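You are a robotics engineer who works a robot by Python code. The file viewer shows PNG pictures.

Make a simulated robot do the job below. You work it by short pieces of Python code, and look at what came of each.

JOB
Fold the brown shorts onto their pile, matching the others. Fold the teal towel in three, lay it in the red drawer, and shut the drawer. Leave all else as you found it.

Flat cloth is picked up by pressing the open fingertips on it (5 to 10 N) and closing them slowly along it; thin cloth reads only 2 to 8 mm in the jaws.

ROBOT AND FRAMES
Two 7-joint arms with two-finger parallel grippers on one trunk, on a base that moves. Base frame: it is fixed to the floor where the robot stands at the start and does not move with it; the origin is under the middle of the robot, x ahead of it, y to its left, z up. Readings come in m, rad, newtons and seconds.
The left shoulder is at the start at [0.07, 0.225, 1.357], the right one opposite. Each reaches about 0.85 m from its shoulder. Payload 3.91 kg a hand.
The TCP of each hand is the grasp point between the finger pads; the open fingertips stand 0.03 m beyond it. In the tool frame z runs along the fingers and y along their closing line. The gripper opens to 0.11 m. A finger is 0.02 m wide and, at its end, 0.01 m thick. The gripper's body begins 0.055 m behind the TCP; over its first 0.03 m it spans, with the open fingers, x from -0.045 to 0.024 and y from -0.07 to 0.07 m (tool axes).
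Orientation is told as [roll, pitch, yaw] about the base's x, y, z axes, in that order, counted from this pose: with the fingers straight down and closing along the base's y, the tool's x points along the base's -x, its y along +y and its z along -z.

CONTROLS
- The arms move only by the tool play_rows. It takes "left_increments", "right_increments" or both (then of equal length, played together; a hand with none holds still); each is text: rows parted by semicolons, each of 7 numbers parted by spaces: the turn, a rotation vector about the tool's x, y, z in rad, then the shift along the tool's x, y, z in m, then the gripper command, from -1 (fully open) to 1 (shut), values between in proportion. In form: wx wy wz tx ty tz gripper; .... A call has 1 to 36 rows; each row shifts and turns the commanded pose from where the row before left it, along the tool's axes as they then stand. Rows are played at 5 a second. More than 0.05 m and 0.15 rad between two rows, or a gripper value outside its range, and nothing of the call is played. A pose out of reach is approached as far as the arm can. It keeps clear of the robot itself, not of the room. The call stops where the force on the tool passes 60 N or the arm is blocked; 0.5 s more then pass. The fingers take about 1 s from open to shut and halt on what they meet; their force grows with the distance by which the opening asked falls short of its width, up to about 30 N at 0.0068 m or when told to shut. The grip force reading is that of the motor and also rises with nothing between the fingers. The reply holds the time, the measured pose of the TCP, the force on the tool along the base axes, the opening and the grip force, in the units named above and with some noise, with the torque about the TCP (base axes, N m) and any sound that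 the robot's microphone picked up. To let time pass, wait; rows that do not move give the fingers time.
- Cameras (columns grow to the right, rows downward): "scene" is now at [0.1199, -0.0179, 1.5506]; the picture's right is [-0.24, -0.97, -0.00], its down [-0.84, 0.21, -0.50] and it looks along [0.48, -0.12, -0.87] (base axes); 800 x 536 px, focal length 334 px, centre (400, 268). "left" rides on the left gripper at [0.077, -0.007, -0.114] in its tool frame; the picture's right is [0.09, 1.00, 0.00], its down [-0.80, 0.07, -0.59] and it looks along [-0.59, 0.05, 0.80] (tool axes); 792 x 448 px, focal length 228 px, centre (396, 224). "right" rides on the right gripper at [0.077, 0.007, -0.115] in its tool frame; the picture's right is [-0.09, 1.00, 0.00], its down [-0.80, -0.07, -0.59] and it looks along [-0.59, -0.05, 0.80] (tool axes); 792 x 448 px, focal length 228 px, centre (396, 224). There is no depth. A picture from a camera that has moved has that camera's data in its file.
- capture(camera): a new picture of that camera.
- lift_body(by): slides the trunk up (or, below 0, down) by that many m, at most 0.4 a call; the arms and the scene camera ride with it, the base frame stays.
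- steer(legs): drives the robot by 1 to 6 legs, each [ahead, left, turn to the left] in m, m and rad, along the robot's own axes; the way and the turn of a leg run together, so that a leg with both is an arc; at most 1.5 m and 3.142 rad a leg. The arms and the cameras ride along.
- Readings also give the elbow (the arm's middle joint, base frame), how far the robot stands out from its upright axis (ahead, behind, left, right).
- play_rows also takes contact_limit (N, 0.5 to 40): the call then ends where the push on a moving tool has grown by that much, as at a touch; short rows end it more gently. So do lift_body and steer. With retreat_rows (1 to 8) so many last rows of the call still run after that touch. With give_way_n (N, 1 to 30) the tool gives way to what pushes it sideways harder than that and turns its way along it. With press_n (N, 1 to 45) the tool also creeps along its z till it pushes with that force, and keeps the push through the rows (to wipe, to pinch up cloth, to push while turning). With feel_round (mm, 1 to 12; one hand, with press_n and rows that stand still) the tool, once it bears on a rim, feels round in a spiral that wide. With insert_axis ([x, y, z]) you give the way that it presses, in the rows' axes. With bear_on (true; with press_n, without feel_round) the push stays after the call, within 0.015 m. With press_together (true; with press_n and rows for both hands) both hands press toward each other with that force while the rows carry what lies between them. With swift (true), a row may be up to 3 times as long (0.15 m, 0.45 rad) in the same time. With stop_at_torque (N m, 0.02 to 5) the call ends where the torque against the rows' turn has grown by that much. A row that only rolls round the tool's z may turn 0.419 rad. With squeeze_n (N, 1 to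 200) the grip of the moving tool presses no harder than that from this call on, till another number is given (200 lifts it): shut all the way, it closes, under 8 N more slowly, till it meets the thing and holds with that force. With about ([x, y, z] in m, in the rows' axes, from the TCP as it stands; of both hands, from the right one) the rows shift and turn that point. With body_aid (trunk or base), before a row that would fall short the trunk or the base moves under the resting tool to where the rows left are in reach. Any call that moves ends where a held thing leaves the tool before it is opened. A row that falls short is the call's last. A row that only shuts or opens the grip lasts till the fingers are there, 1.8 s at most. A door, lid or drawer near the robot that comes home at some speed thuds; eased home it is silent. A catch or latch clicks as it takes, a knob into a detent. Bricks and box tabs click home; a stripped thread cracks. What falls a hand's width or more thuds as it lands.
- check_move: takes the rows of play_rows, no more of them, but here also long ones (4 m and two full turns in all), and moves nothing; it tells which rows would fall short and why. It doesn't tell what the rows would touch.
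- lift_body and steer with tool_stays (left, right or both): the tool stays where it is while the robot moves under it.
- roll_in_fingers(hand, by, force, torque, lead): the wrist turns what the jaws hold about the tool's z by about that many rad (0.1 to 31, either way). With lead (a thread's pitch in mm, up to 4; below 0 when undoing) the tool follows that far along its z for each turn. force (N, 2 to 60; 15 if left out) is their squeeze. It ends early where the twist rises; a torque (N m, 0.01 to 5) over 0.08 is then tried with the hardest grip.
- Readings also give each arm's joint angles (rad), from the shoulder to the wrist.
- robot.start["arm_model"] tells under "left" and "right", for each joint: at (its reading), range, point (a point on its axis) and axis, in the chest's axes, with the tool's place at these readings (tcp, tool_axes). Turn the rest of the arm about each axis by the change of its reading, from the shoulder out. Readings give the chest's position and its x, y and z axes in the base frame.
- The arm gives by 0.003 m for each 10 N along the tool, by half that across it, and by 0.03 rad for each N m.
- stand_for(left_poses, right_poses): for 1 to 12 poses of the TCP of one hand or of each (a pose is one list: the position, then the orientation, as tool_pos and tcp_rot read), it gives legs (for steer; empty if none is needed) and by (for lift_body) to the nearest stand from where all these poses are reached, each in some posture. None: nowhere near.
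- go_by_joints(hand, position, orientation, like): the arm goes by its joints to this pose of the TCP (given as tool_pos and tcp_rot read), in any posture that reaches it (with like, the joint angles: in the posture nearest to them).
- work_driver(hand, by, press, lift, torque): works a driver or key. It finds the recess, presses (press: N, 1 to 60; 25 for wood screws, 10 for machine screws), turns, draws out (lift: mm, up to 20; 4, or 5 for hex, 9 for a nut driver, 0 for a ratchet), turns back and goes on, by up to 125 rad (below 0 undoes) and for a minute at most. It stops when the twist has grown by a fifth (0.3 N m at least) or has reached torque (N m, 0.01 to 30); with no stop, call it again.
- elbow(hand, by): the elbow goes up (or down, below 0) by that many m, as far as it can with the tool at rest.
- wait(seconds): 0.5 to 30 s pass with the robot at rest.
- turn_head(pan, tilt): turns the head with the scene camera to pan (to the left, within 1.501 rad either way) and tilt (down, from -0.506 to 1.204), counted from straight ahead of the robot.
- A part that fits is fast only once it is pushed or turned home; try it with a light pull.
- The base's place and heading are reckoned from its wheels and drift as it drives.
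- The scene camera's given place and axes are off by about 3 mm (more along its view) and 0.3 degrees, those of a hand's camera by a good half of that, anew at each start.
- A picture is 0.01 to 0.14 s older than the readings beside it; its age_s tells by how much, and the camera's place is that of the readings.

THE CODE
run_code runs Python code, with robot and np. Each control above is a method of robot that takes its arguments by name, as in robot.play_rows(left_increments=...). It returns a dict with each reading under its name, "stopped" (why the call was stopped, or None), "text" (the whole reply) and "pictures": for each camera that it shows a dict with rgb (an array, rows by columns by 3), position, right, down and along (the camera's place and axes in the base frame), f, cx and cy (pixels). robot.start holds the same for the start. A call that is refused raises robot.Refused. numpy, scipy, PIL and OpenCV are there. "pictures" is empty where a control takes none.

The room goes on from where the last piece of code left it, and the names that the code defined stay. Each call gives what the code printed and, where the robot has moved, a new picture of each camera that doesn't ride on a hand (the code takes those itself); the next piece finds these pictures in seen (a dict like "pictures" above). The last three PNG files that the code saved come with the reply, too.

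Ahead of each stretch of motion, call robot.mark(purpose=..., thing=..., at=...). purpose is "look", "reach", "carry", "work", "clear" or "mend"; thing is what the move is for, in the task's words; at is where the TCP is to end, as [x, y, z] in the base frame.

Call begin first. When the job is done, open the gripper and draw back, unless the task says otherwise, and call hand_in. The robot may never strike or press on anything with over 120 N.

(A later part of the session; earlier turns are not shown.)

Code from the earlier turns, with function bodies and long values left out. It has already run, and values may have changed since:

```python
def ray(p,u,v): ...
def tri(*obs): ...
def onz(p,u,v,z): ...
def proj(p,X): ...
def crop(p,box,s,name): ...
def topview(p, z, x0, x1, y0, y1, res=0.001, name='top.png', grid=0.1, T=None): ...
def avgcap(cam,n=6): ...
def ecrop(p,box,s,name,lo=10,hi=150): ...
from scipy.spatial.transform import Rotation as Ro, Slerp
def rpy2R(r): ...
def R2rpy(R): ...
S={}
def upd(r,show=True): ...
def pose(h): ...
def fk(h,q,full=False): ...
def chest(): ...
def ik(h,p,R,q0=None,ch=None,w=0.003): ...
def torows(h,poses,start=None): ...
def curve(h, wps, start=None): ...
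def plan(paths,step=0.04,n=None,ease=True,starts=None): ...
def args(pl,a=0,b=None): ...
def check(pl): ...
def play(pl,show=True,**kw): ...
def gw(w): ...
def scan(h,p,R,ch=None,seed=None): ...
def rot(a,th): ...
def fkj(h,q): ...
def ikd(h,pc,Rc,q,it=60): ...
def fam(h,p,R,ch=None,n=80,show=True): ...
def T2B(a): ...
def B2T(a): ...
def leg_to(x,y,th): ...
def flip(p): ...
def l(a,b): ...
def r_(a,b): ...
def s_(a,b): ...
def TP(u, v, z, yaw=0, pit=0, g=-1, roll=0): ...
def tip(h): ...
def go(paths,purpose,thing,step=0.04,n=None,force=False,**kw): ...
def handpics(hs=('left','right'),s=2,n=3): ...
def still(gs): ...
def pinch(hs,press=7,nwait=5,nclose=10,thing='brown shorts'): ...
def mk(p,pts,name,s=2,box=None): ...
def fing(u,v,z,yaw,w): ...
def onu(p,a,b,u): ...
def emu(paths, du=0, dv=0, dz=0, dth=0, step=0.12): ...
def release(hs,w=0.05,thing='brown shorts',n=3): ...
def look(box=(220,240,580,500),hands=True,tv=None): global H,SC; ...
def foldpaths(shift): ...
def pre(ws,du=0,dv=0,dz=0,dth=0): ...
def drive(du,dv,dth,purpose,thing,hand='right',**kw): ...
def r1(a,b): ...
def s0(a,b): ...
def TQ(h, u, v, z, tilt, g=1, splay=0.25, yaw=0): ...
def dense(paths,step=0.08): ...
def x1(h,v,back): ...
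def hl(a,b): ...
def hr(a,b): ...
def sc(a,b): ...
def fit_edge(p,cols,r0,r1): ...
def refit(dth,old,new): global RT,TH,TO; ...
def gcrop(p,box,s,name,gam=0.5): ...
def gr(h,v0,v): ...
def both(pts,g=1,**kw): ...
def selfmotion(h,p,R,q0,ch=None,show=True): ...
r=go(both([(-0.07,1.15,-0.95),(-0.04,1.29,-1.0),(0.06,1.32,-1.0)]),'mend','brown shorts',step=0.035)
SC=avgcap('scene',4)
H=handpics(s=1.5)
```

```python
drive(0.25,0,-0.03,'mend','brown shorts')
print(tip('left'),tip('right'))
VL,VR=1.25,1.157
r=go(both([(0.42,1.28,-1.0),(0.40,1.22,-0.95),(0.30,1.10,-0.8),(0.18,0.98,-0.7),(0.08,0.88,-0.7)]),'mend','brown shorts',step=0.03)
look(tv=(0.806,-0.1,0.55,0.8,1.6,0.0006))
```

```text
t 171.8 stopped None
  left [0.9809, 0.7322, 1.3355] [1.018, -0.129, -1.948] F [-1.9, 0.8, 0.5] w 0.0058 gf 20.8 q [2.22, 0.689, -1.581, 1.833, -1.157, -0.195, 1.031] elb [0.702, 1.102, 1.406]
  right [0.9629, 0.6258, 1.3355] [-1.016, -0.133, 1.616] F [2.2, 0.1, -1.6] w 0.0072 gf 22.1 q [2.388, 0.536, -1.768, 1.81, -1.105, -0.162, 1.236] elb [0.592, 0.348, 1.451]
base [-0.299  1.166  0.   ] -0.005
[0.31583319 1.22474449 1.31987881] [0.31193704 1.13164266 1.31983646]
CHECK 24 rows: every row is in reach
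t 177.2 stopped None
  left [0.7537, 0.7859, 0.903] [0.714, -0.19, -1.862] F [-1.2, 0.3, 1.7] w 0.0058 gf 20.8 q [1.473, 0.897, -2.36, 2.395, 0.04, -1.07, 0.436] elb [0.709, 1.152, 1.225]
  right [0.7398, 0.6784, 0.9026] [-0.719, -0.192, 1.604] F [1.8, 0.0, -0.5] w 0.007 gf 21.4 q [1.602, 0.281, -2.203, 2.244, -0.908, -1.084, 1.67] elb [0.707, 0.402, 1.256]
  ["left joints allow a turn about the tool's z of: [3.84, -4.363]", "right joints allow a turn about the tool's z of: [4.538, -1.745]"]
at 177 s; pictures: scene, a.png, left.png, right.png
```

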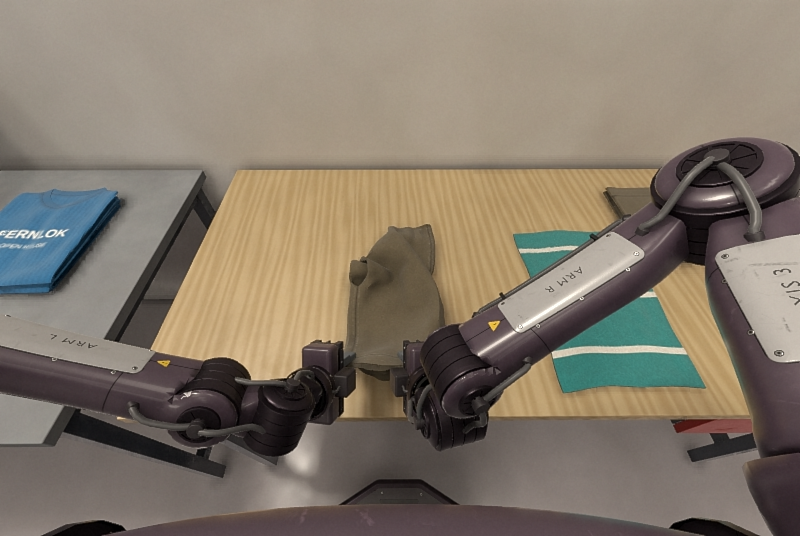

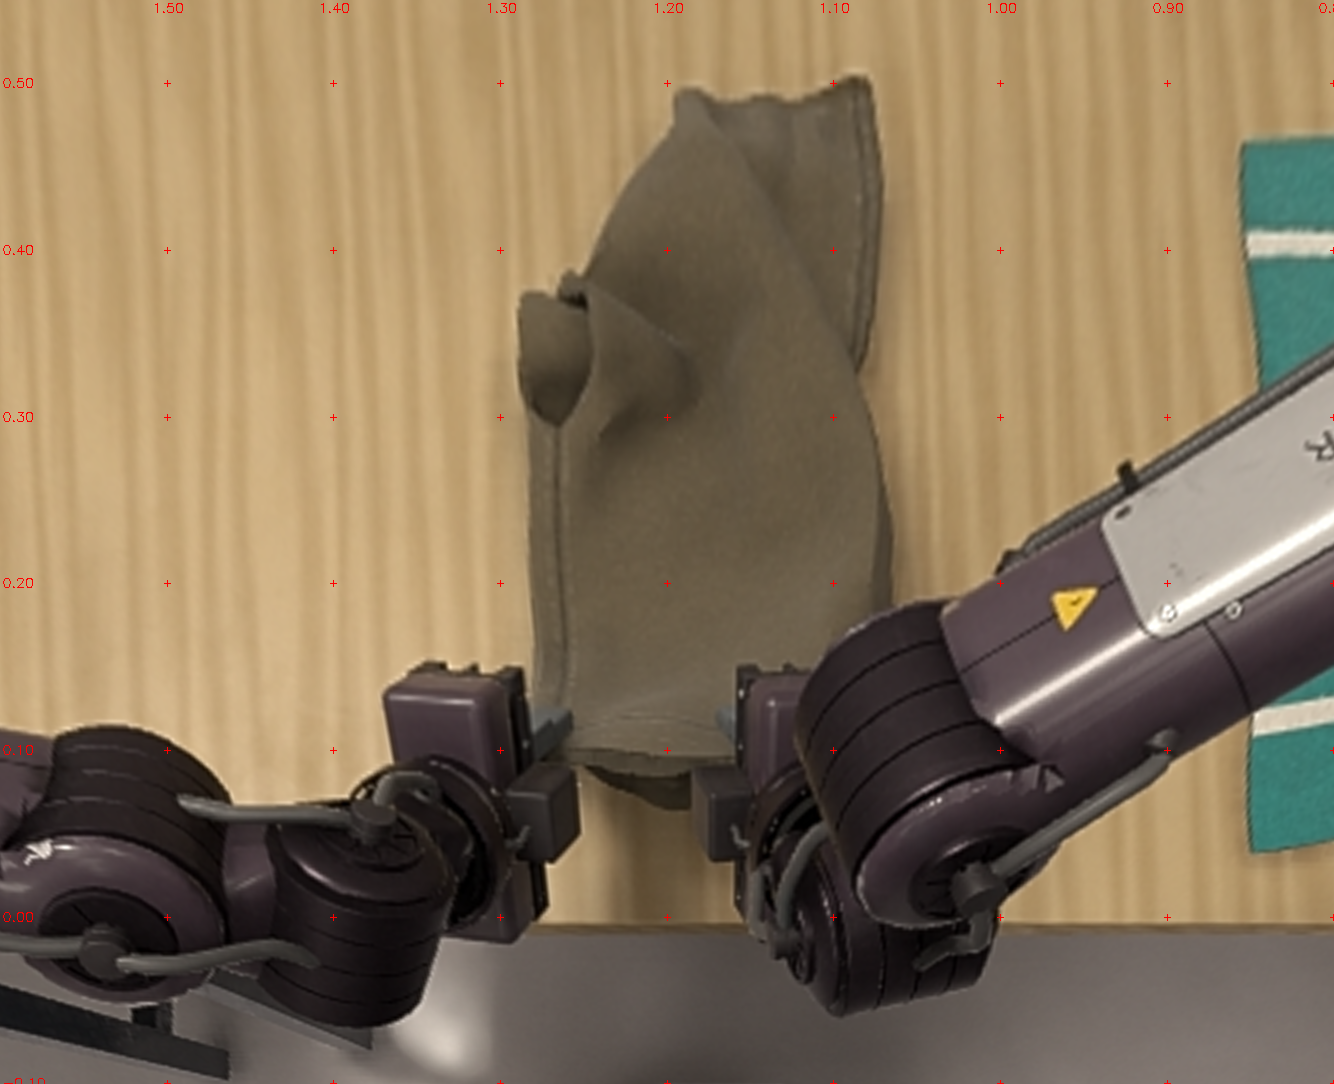

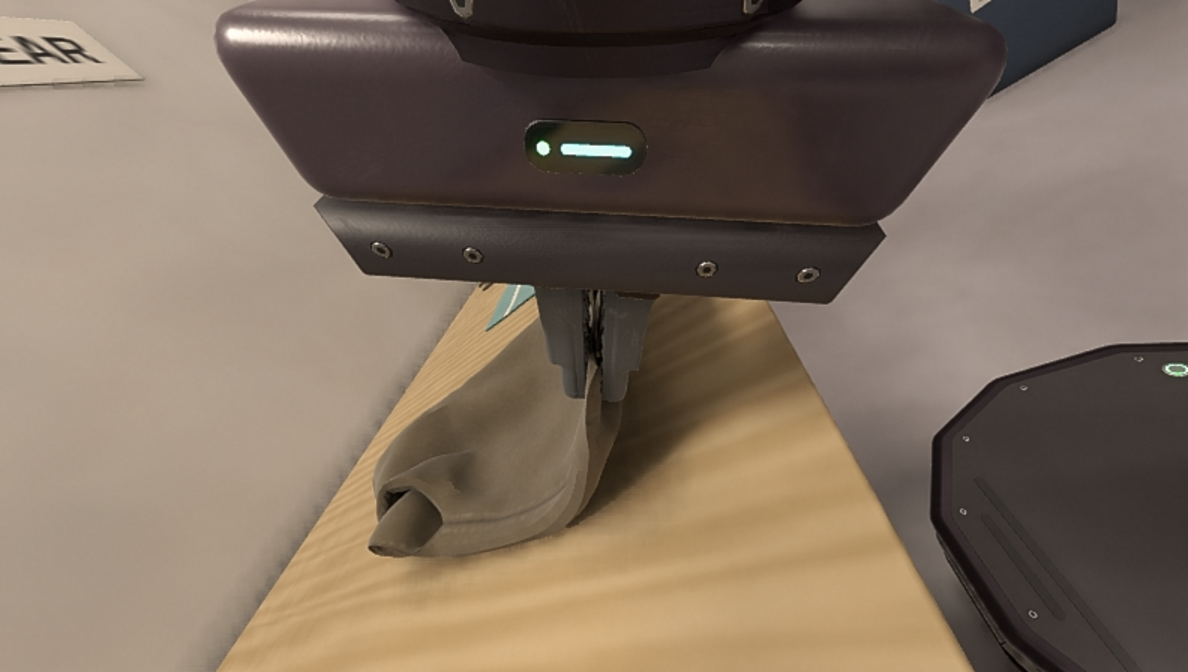

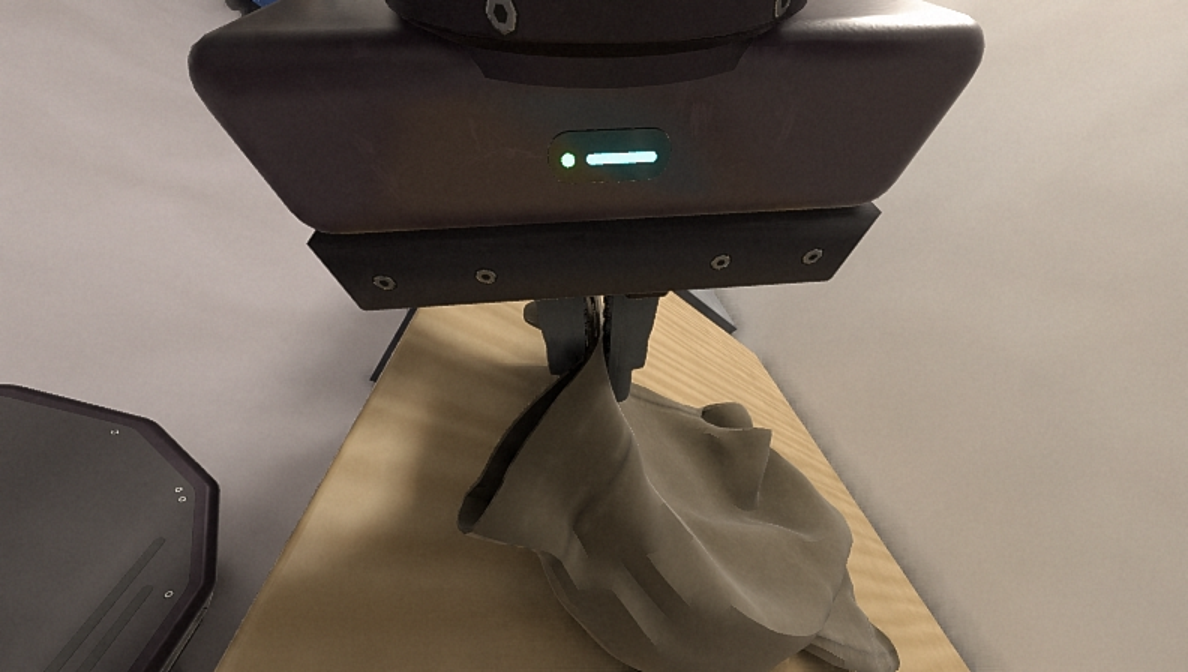

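```python
r=drive(-0.23,0.05,0,'mend','brown shorts',tool_stays='both')
print(tip('left'),tip('right'))
VL,VR=1.25,1.157
r=go(both([(0.02,0.845,-1.0),(-0.022,0.812,-1.25)]),'mend','brown shorts',step=0.025)
look(tv=(0.806,-0.1,0.55,0.8,1.6,0.0006))
```

```text
t 182.3 stopped None
  left [0.7561, 0.7849, 0.902] [0.716, -0.192, -1.859] F [-1.3, -0.1, 1.1] w 0.0058 gf 21.0 q [1.414, 0.569, -1.878, 1.67, -0.532, -0.597, 0.742] elb [0.541, 1.142, 1.211]
  right [0.743, 0.677, 0.902] [-0.719, -0.192, 1.608] F [-0.2, -0.9, -1.4] w 0.007 gf 21.7 q [1.822, 0.354, -2.459, 1.707, -0.283, -0.449, 1.129] elb [0.472, 0.457, 1.314]
base [-0.528  1.214  0.   ] -0.009
[0.0806887  1.24952624 0.87978278] [0.08136019 1.15573873 0.87984086]
CHECK 10 rows: every row is in reach
t 184.9 stopped None
  left [0.6456, 0.7988, 0.8216] [1.257, -0.078, -1.934] F [-2.3, 1.5, 1.4] w 0.0058 gf 21.0 q [1.08, 0.33, -2.515, 1.583, 1.26, -0.976, -0.309] elb [0.52, 1.084, 1.108]
  right [0.6323, 0.6918, 0.8216] [-1.257, -0.077, 1.679] F [2.5, 0.5, -0.2] w 0.007 gf 22.2 q [1.103, 0.37, -2.548, 1.607, 1.265, -0.944, -0.291] elb [0.437, 0.456, 1.116]
  ["left joints allow a turn about the tool's z of: [2.618, -4.712]", "right joints allow a turn about the tool's z of: [4.712, -2.618]"]
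at 185 s; pictures: scene, a.png, left.png, right.png
```

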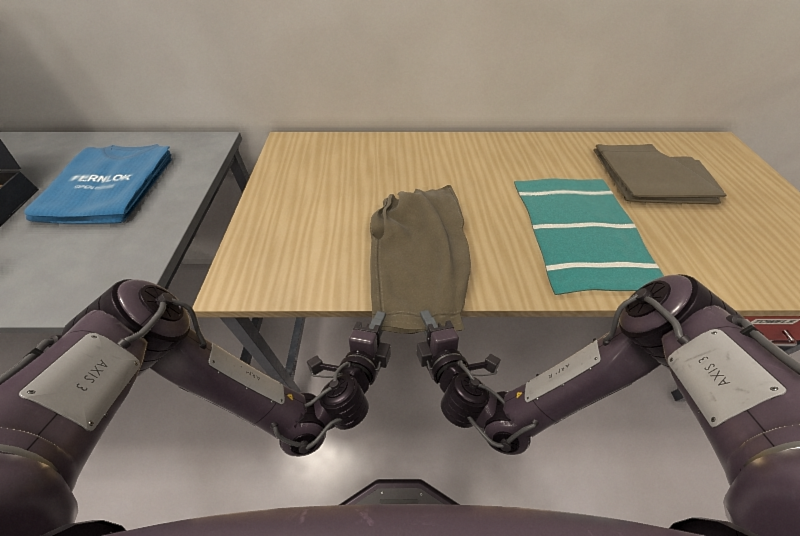

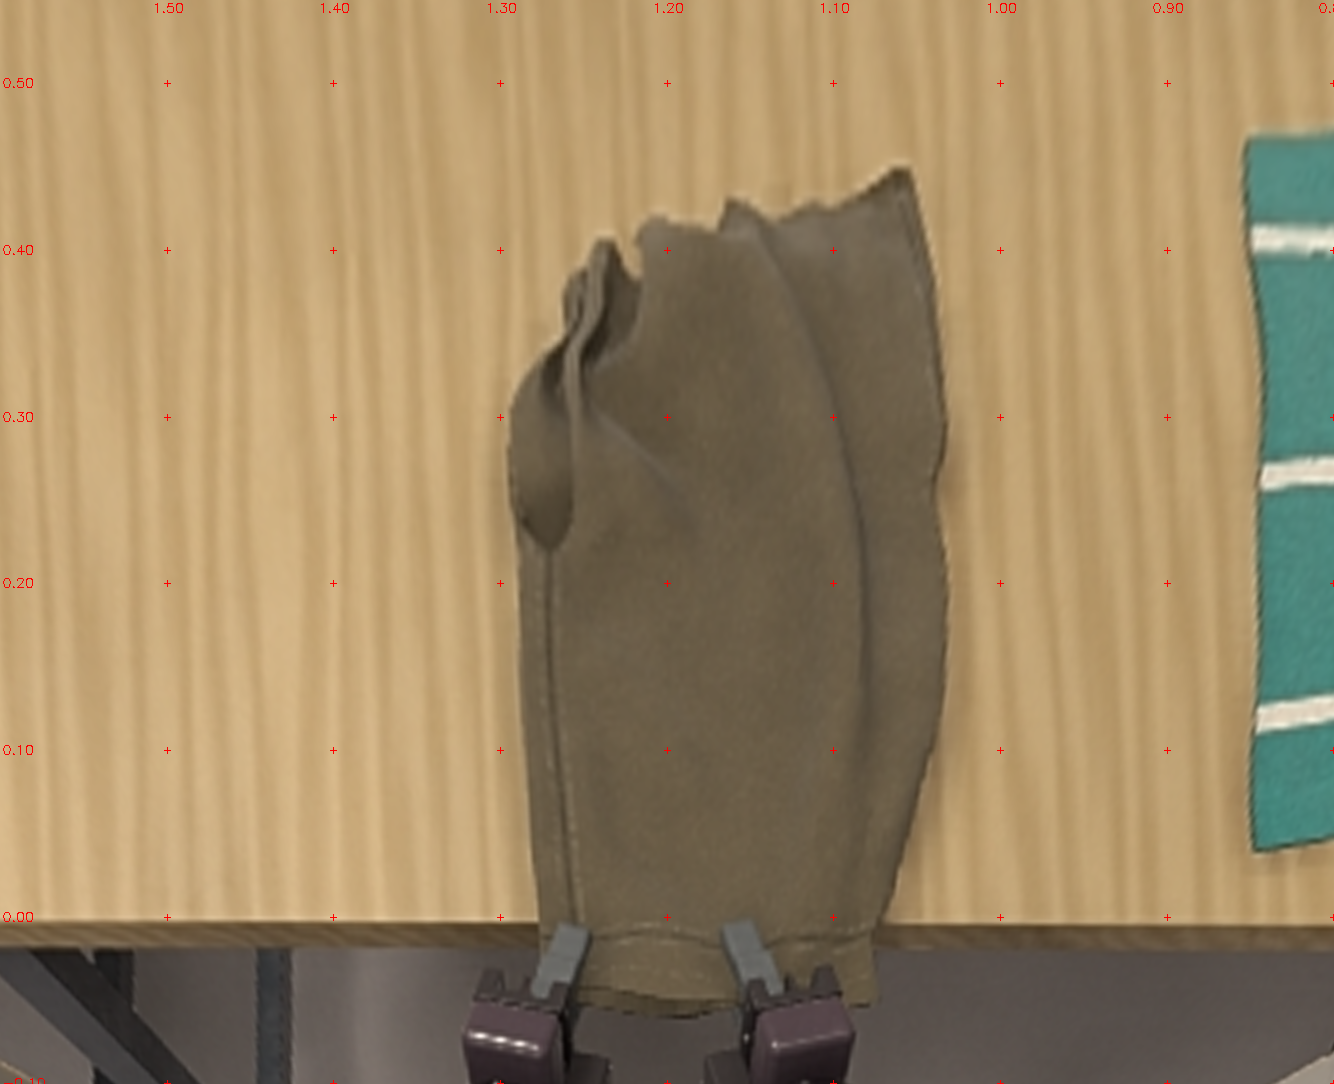

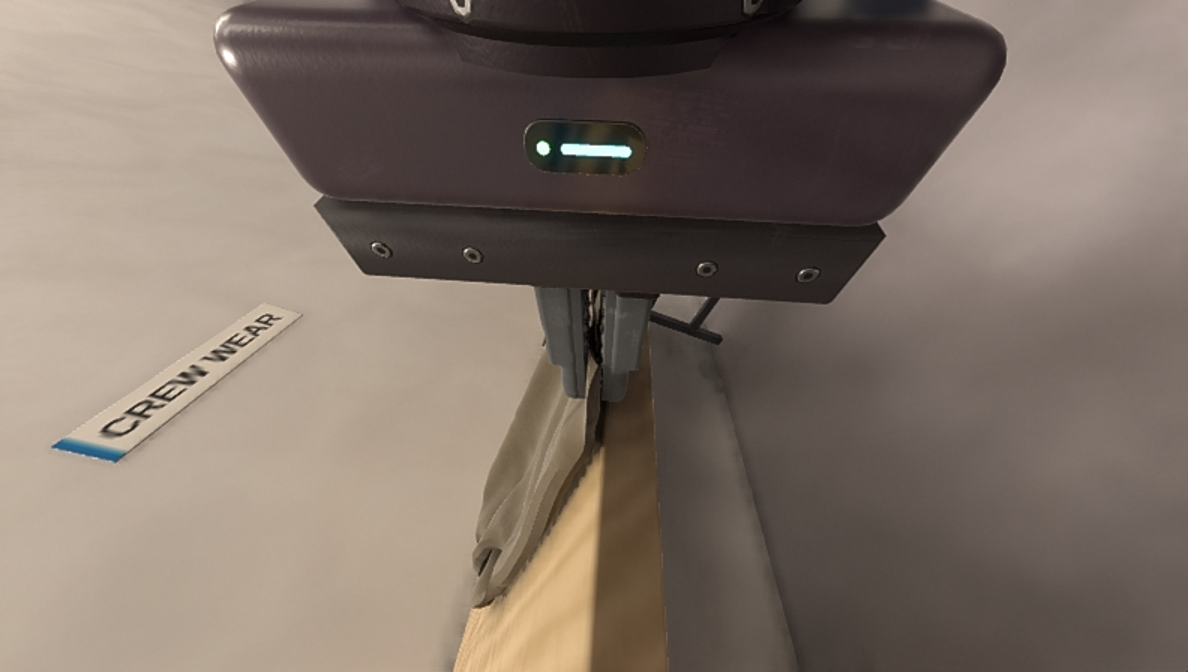

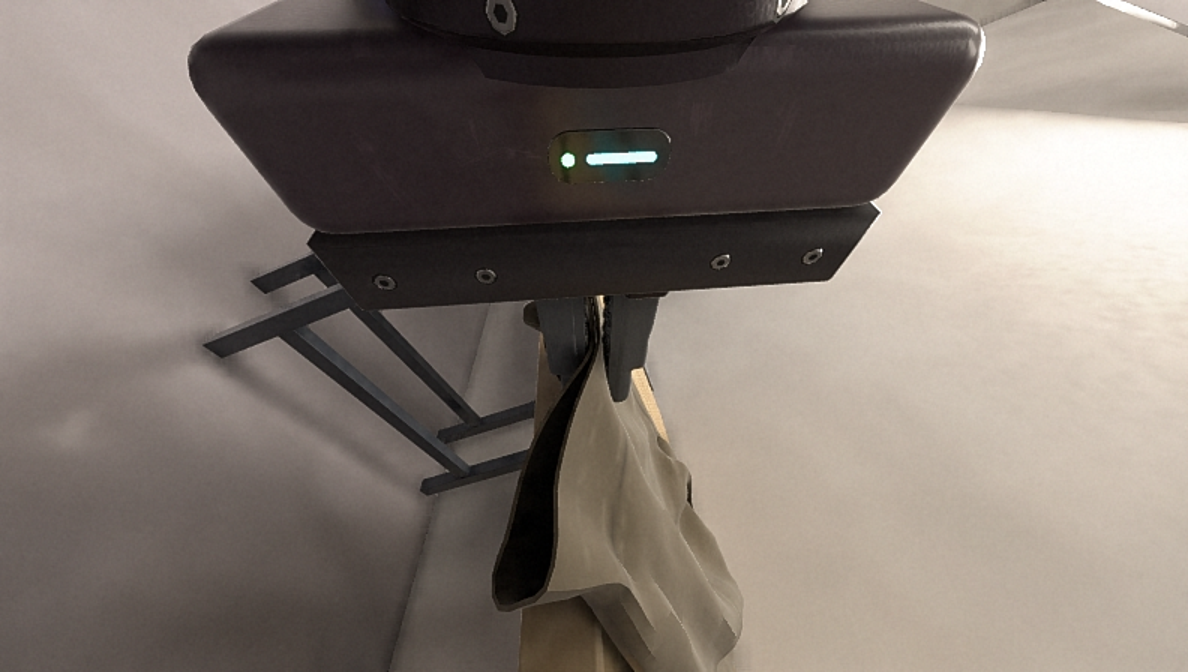

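```python
def rz(w,phi): return (w[0],w[1]@Ro.from_euler('z',phi).as_matrix(),w[2])
release(['left','right'],w=0.075,n=3)
g7=gw(0.075)
r=go({'left':[TQ('left',-0.085,1.25,0.825,-1.25,g7),TQ('left',-0.10,1.17,0.82,-1.25,g7,splay=0.15),TQ('left',-0.085,1.10,0.805,-1.25,gw(0.09),splay=0.05)],
      'right':[TQ('right',-0.085,1.15,0.825,-1.25,g7),TQ('right',-0.12,1.02,0.84,-1.25,g7),TQ('right',-0.13,0.90,0.86,-1.2,g7)]},'mend','brown shorts',step=0.03)
look(tv=(0.806,-0.1,0.55,0.8,1.6,0.0006))
```

```text
[('left', 0.0751), ('right', 0.0754)] None
CHECK 13 rows: every row is in reach
t 190.3 stopped None
  left [0.5621, 0.6528, 0.814] [1.255, -0.014, -1.745] F [-1.6, 2.5, 1.4] w 0.089 gf 0.1 q [0.185, -0.086, -1.517, 1.185, 1.314, -0.44, -1.213] elb [0.315, 0.979, 0.966]
  right [0.4934, 0.4516, 0.8692] [-1.215, -0.092, 1.674] F [1.3, -0.1, -0.4] w 0.0754 gf 0.1 q [0.689, 1.452, -2.089, 2.018, 1.012, -0.089, -0.438] elb [0.193, 0.288, 1.211]
  ["left joints allow a turn about the tool's z of: [1.92, -1.222]", "right joints allow a turn about the tool's z of: [3.316, -2.443]"]
at 190 s; pictures: scene, a.png, left.png, right.png
```

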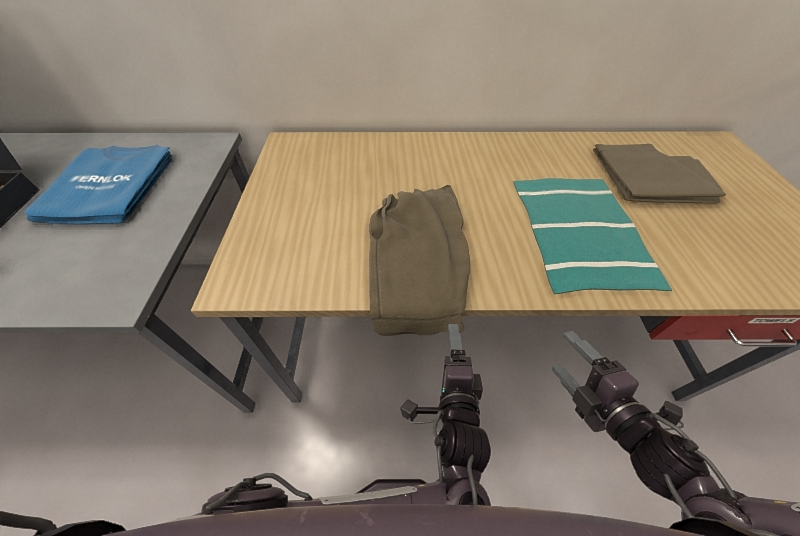

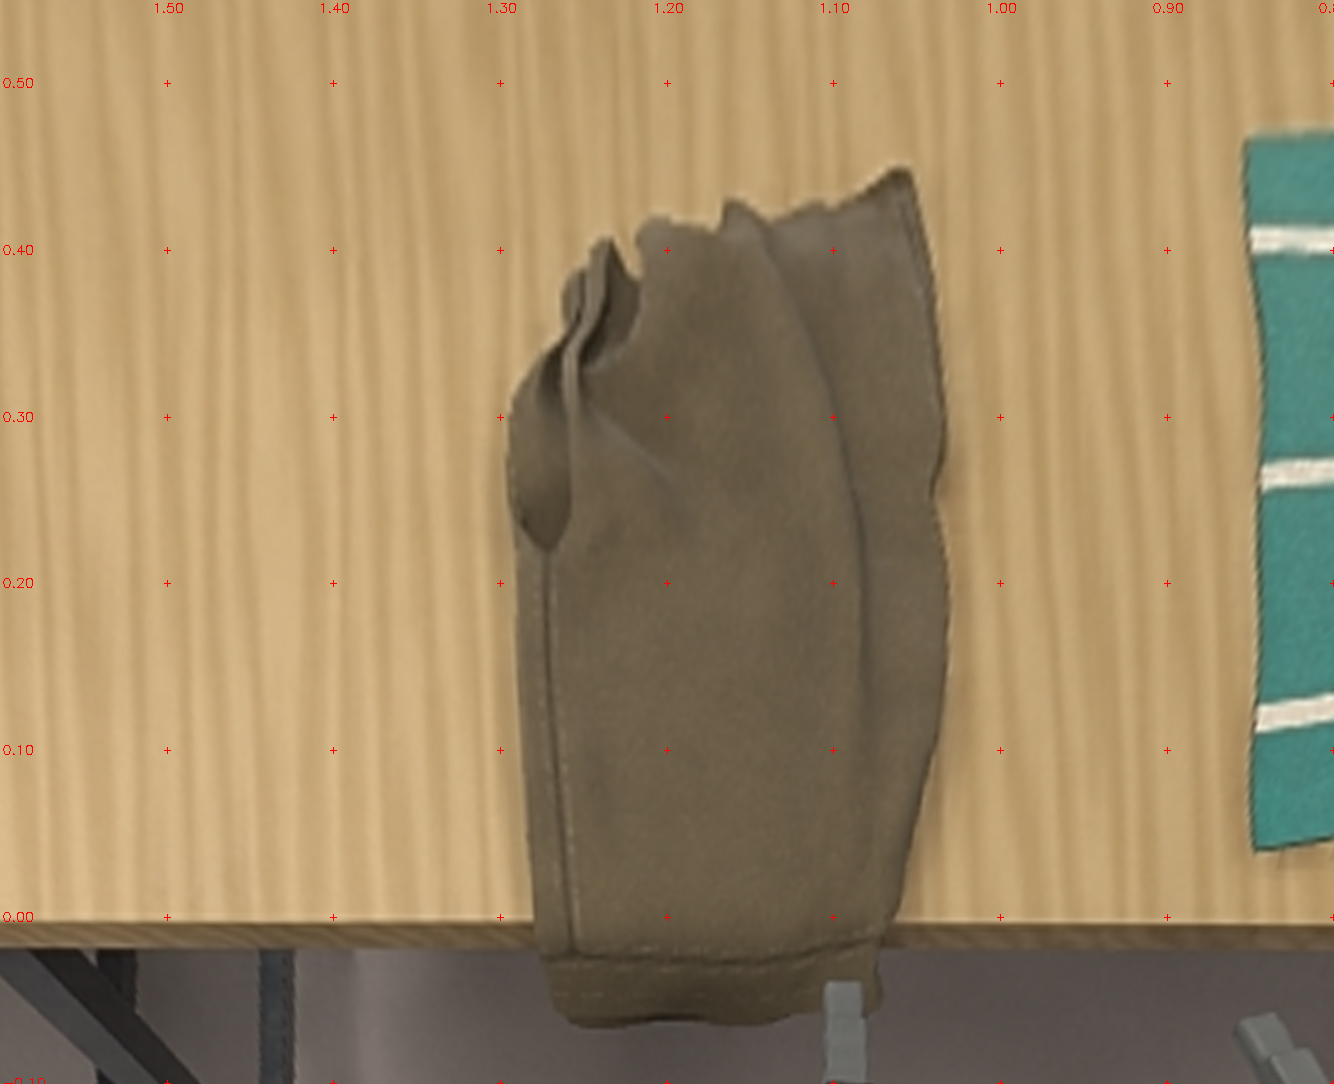

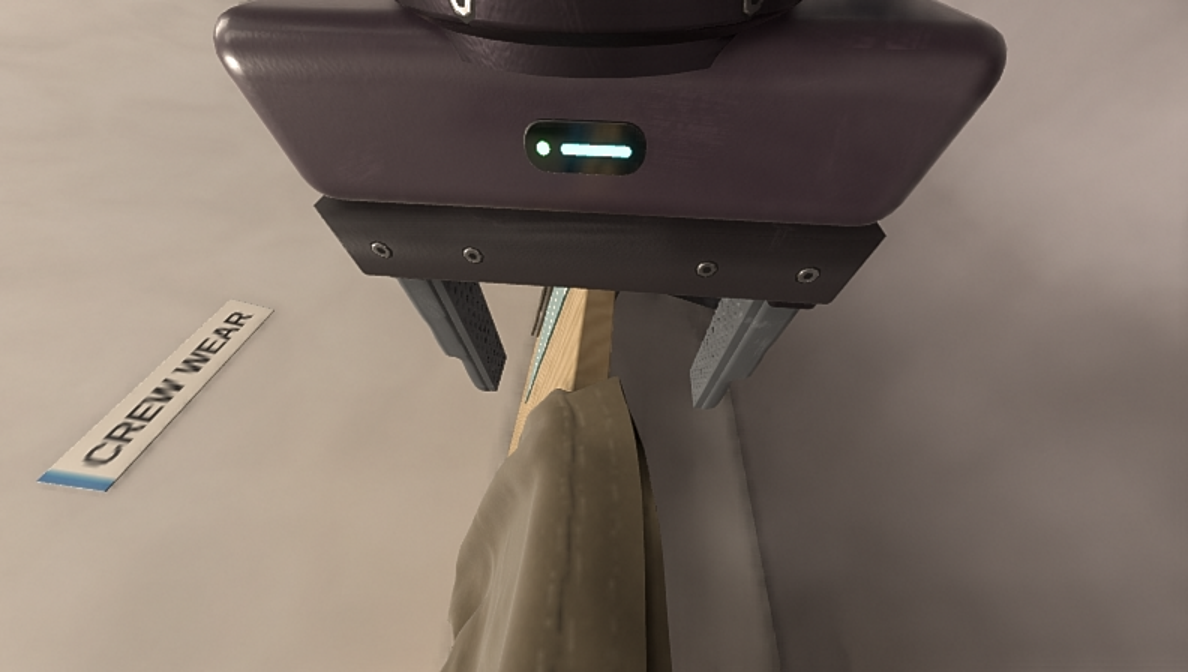

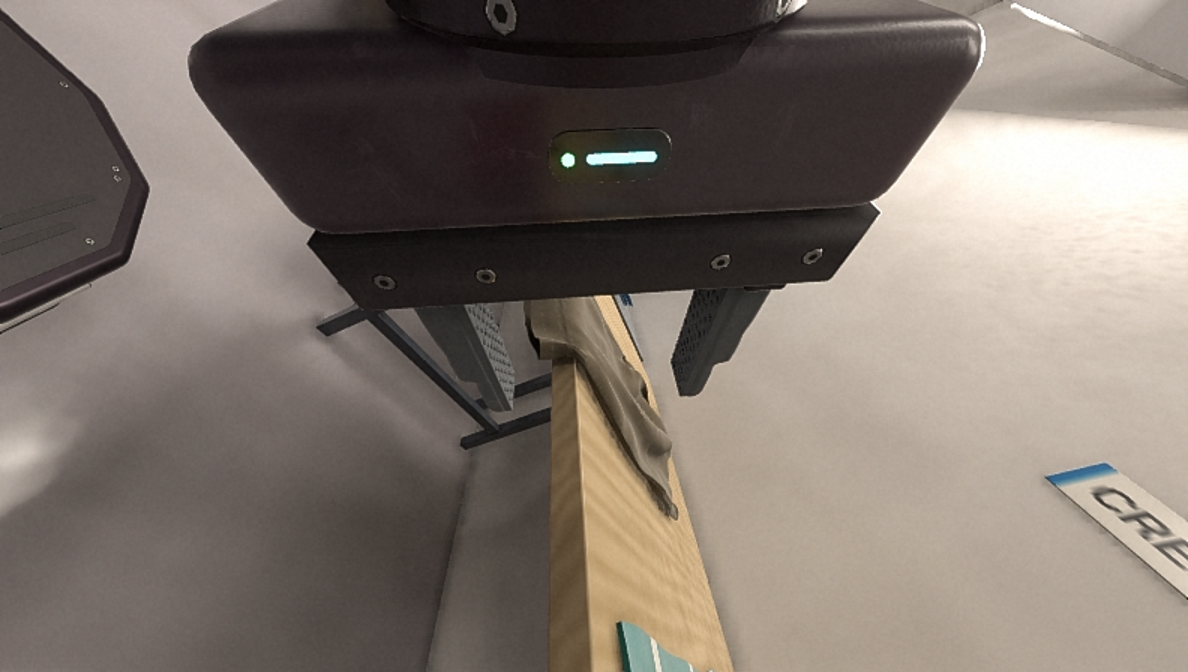

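```python
x,e=tri((H['left'],619/1.5,377/1.5),(H['right'],540/1.5,358/1.5),(SC,464,330));print(B2T(x),e)
print('edge',B2T(onz(H['left'],575/1.5,385/1.5,0.8)),fit_edge(SC,[260,320,520,600],306,316).round(4))
def flippath():
    ws=[]
    for a in np.linspace(0,np.pi,7)[1:]:
        ws.append(rz(TQ('left',-0.02,1.265-0.172*np.cos(a),0.81+0.125*np.sin(a)+0.012*a/np.pi,-1.25,1,splay=0.05),-a))
    return ws
gp=[TQ('left',-0.05,1.092,0.795,-1.25,gw(0.09),splay=0.05),TQ('left',-0.014,1.092,0.80,-1.25,gw(0.09),splay=0.05)]
check(plan({'left':gp+flippath()}))
```

```text
[-0.03480807  1.05947384  0.7726    ] [0.0026, 0.0034, 0.0046]
edge [-0.021302    1.06280771  0.8       ] [[-2.0000e-04  1.5309e+00  8.0000e-01]
 [-6.0000e-04  1.3930e+00  8.0000e-01]
 [-1.7000e-03  9.3380e-01  8.0000e-01]
 [-2.5000e-03  7.5040e-01  8.0000e-01]]
CHECK 31 rows: every row is in reach
at 190 s; pictures: scene
```

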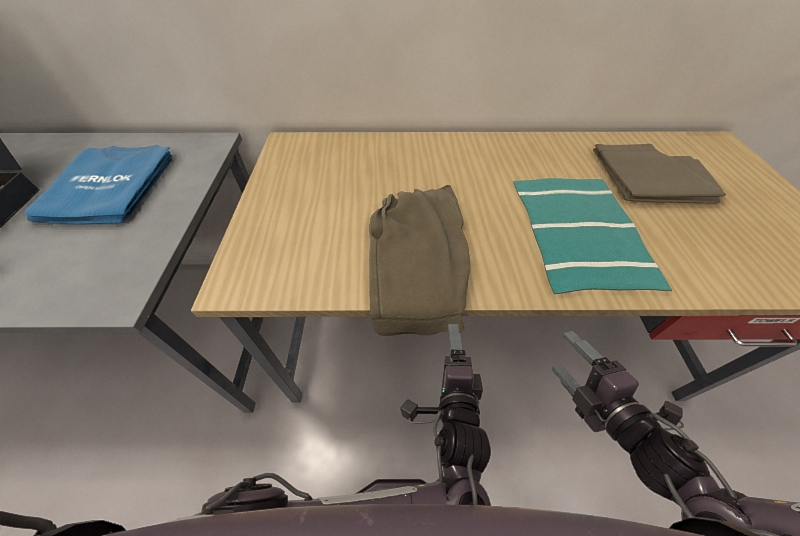

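```python
def scoop(spec,tilt=-1.25,zc=0.797,uin=0.002,uend=-0.013,zend=0.803,purpose='mend',thing='brown shorts'):
    # spec: hand -> (v,splay); lower finger goes in under the overhang, then the jaws close while easing back
    gO=gw(0.108)
    r=go({h:[TQ(h,-0.05,v,zc,tilt,gO,splay=s_),TQ(h,uin,v,zc,tilt,gO,splay=s_)] for h,(v,s_) in spec.items()},purpose,thing,step=0.02,show=False)
    if not r or r['stopped']: return r
    pl=plan({h:[TQ(h,uend,v,zend,tilt,1,splay=s_)] for h,(v,s_) in spec.items()},n=8,ease=False)
    for h in pl:
        q=pl[h]+[pl[h][-1]]*2;pl[h]=[(q[i][0],q[i][1],q[min(i+1,len(q)-1)][2]) for i in range(len(q))]
    if 'every row' in check(pl)['text']: return play(pl)
r=scoop({'left':(1.088,0.05)})
H=handpics(s=1.5)
```

```text
CHECK 7 rows: every row is in reach
CHECK 10 rows: every row is in reach
t 194.9 stopped None
  left [0.6323, 0.6318, 0.8126] [1.248, -0.019, -1.747] F [-0.7, 2.4, 1.9] w 0.0061 gf 11.2 q [0.543, -0.119, -1.813, 0.997, 1.19, -0.84, -0.803] elb [0.405, 0.957, 1.003]
  right [0.4933, 0.4516, 0.8694] [-1.215, -0.092, 1.674] F [1.4, 0.2, -0.6] w 0.0754 gf 0.1 q [0.686, 1.45, -2.091, 2.016, 1.016, -0.087, -0.438] elb [0.193, 0.288, 1.211]
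  ["left joints allow a turn about the tool's z of: [4.363, -0.175]"]
at 195 s; pictures: scene, left.png, right.png
```

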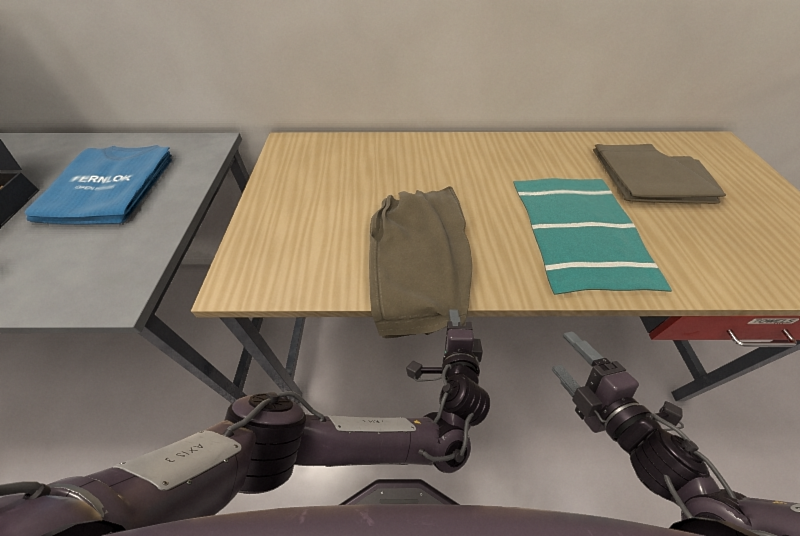

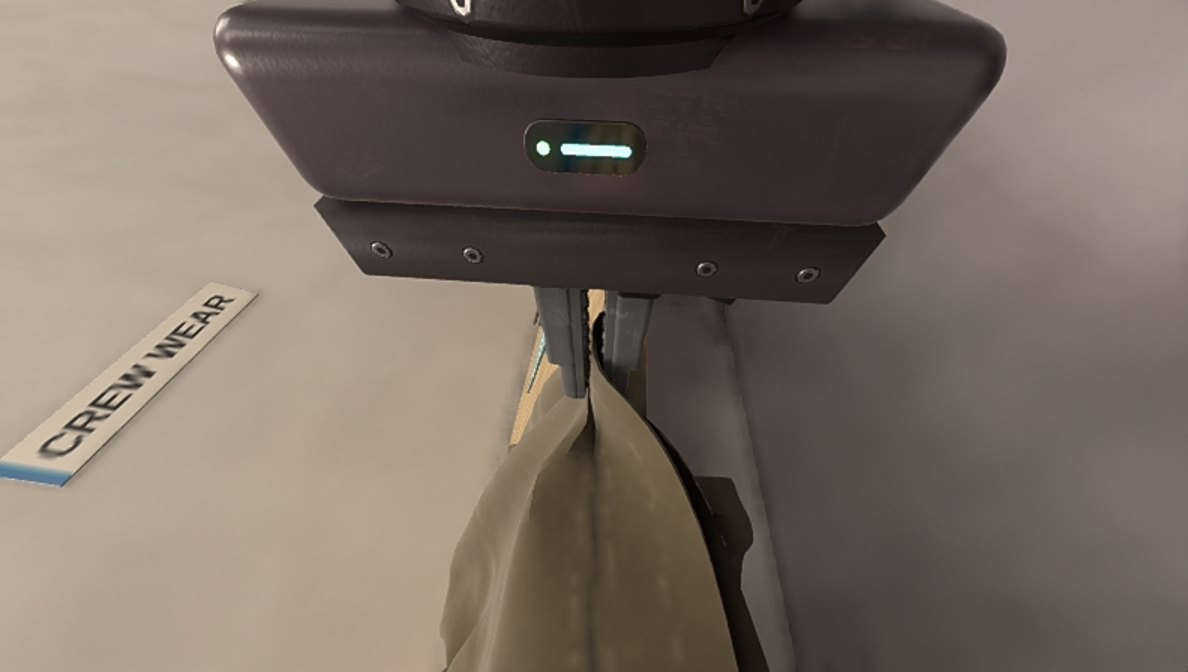

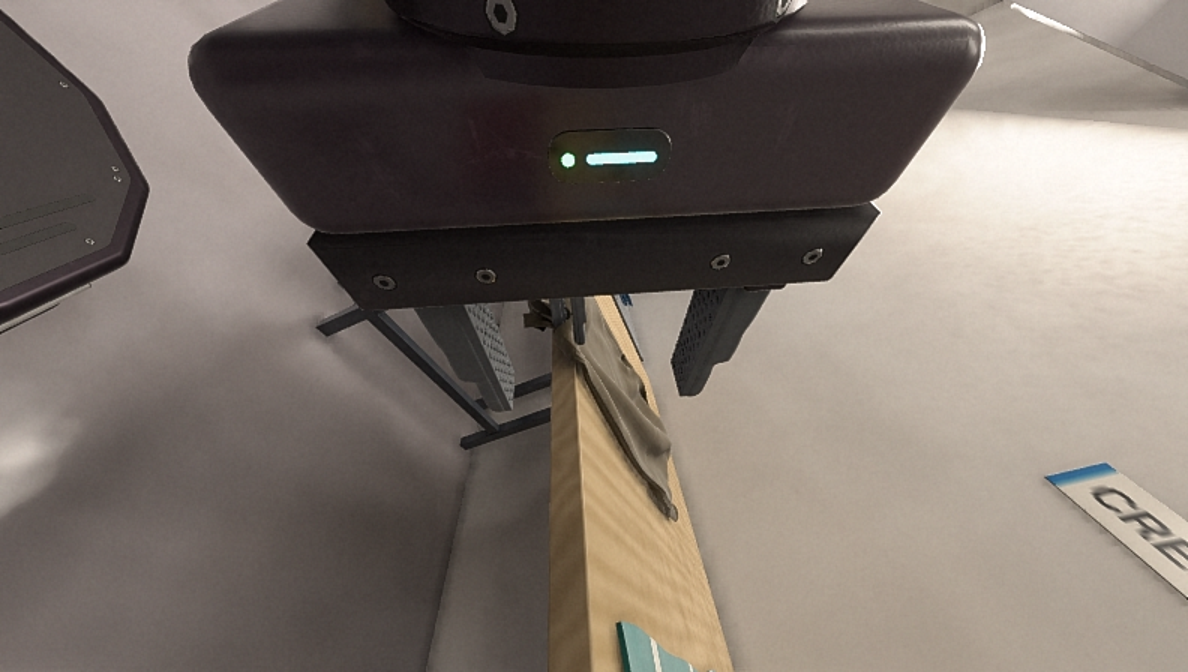

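```python
def flippath():
    ws=[]
    for a in np.linspace(0,np.pi,7)[1:]:
        ws.append(rz(TQ('left',-0.008,1.26-0.165*np.cos(a),0.81+0.125*np.sin(a)+0.035*a/np.pi,-1.25,1,splay=0.05),-a))
    return ws
rp=[TQ('right',-0.13+0.03*k,0.90+0.2*k**2,0.86-0.055*k,-1.2-0.05*k,gw(0.1),splay=0.25-0.2*k) for k in np.linspace(0,1,7)[1:]]
r=go({'left':flippath(),'right':rp},'mend','brown shorts',step=0.045)
look(tv=(0.806,-0.1,0.55,0.8,1.6,0.0006))
```

```text
CHECK 26 rows: every row is in reach
t 201.1 stopped None
  left [0.6785, 0.9667, 0.8546] [-1.253, 0.011, 1.402] F [-2.3, 1.4, 1.4] w 0.0049 gf 30.1 q [-0.197, 0.738, -0.709, 1.883, 0.634, -0.318, 2.129] elb [0.26, 1.226, 1.028]
  right [0.5459, 0.6523, 0.8143] [-1.246, -0.016, 1.501] F [0.9, 0.6, 0.0] w 0.1003 gf 0.0 q [0.18, 0.66, -1.557, 1.775, 1.26, -0.419, -1.038] elb [0.229, 0.413, 1.012]
  ["left joints allow a turn about the tool's z of: [5.585, -1.396]", "right joints allow a turn about the tool's z of: [4.712, -1.92]"]
at 201 s; pictures: scene, a.png, left.png, right.png
```

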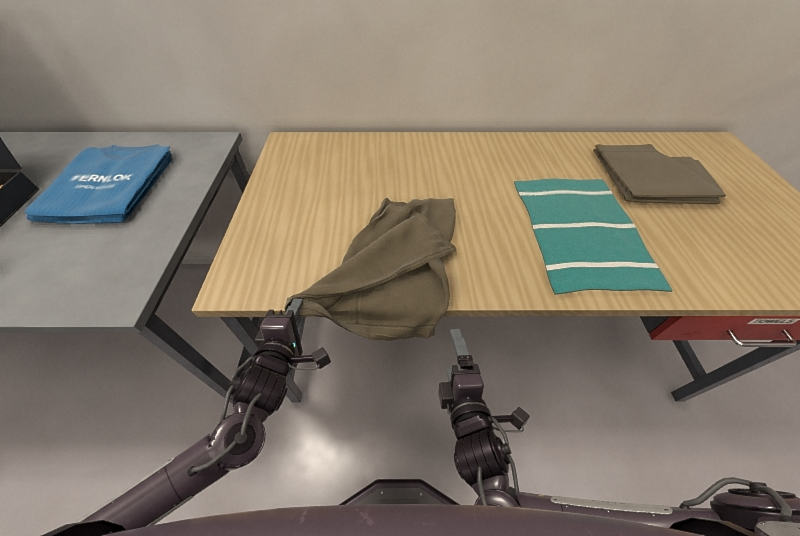

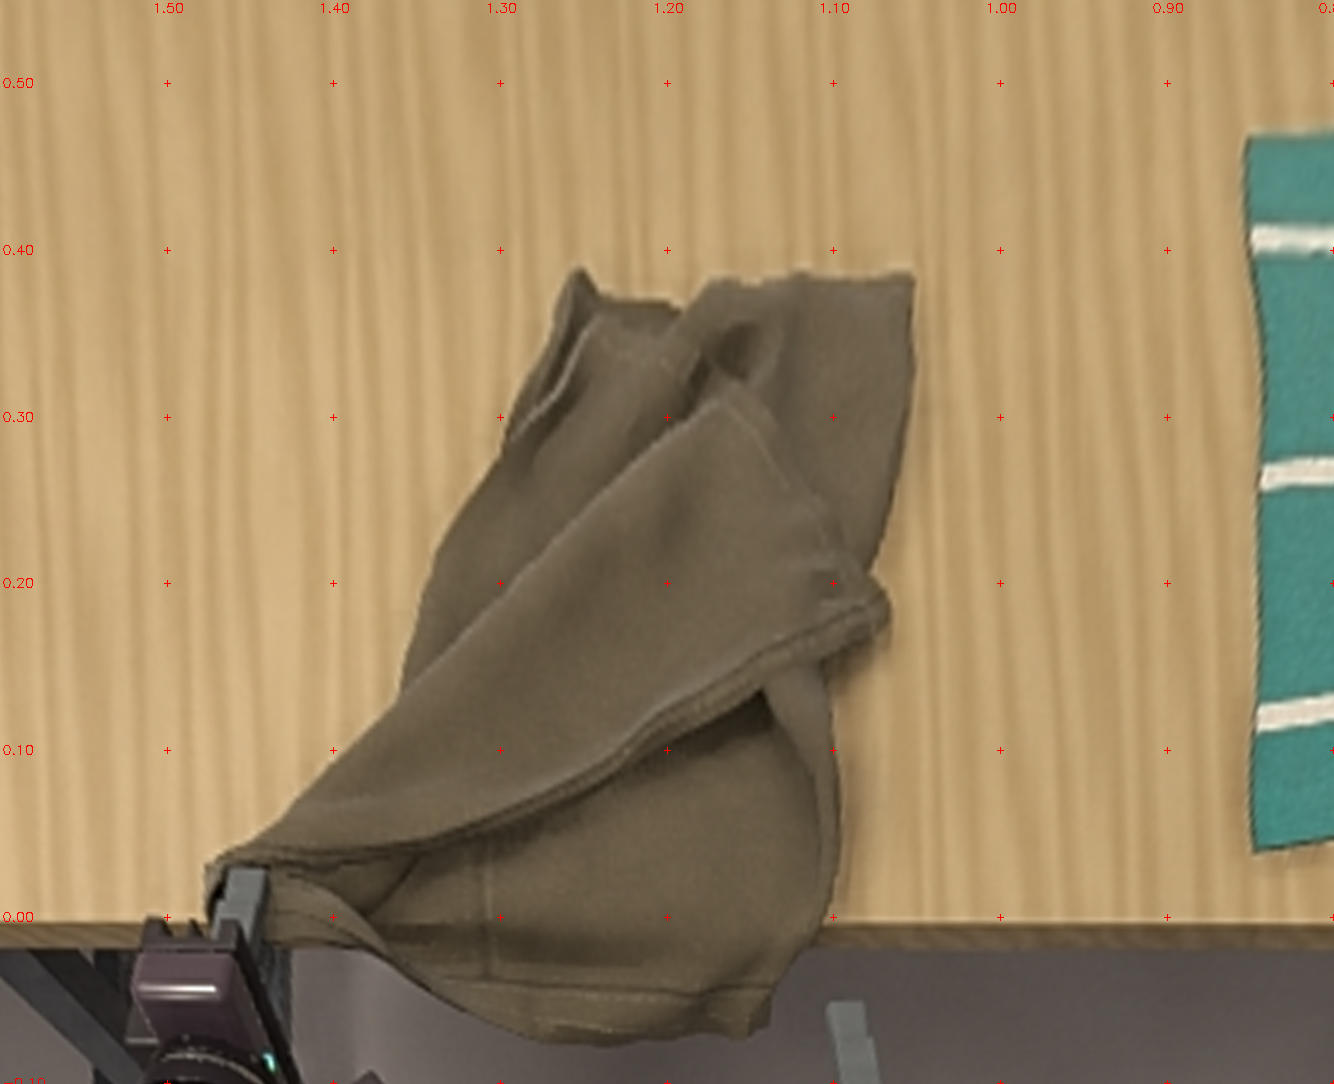

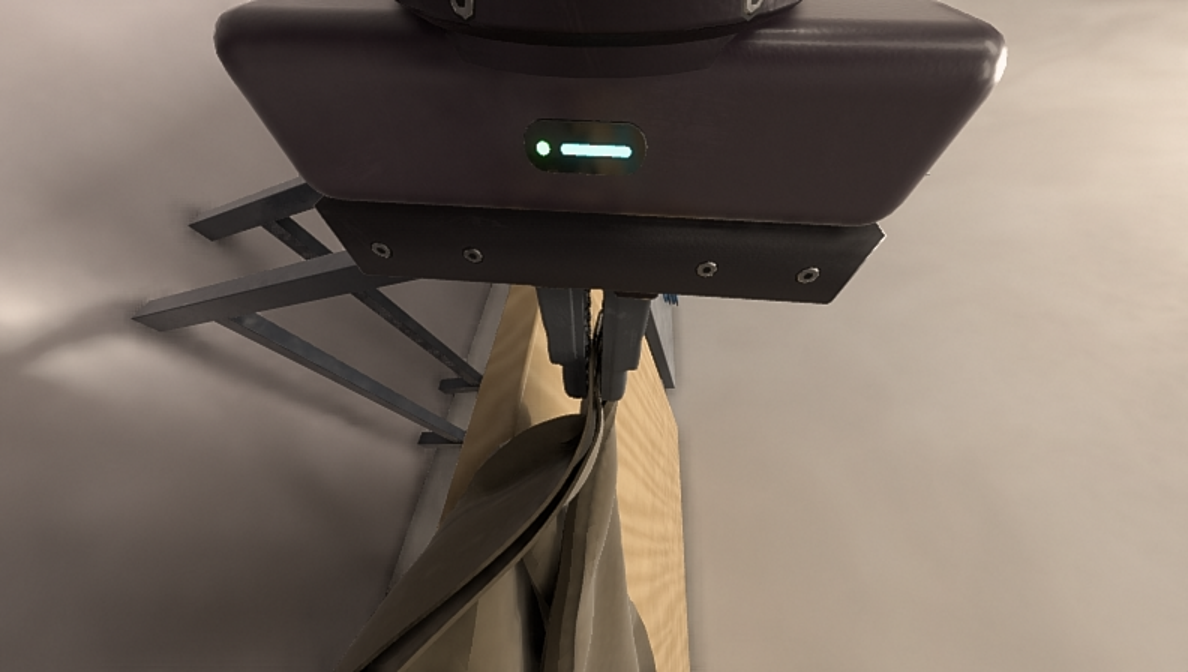

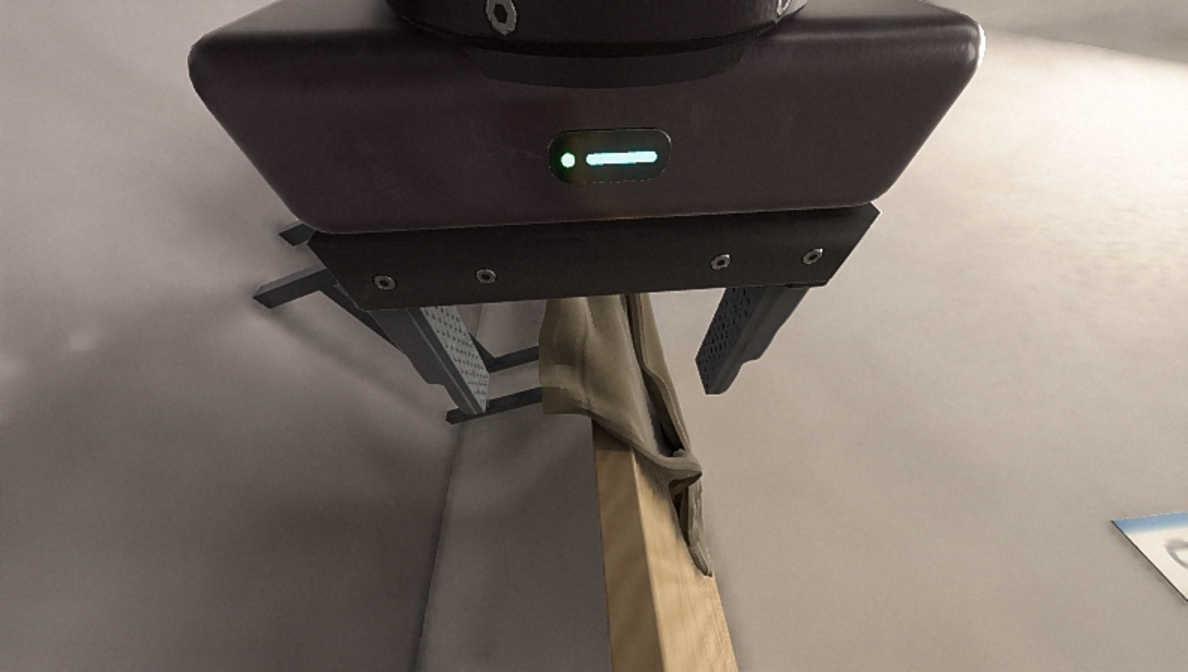

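```python
HR=flip(avgcap('right',5));gcrop(HR,(330,190,480,330),7,'a.png',0.7);ecrop(SC,(390,295,470,350),12,'b.png',20,150)
x,e=tri((HR,543/1.5,414/1.5),(SC,434,335));print(B2T(x),e)
x,e=tri((HR,580/1.5,413/1.5),(SC,436,324));print(B2T(x),e)
```

```text
[-0.03579517  1.13223066  0.7469    ] [0.0005, 0.0005]
[-0.02229692  1.13072158  0.7714    ] [0.0023, 0.0023]
at 201 s; pictures: a.png, b.png
```

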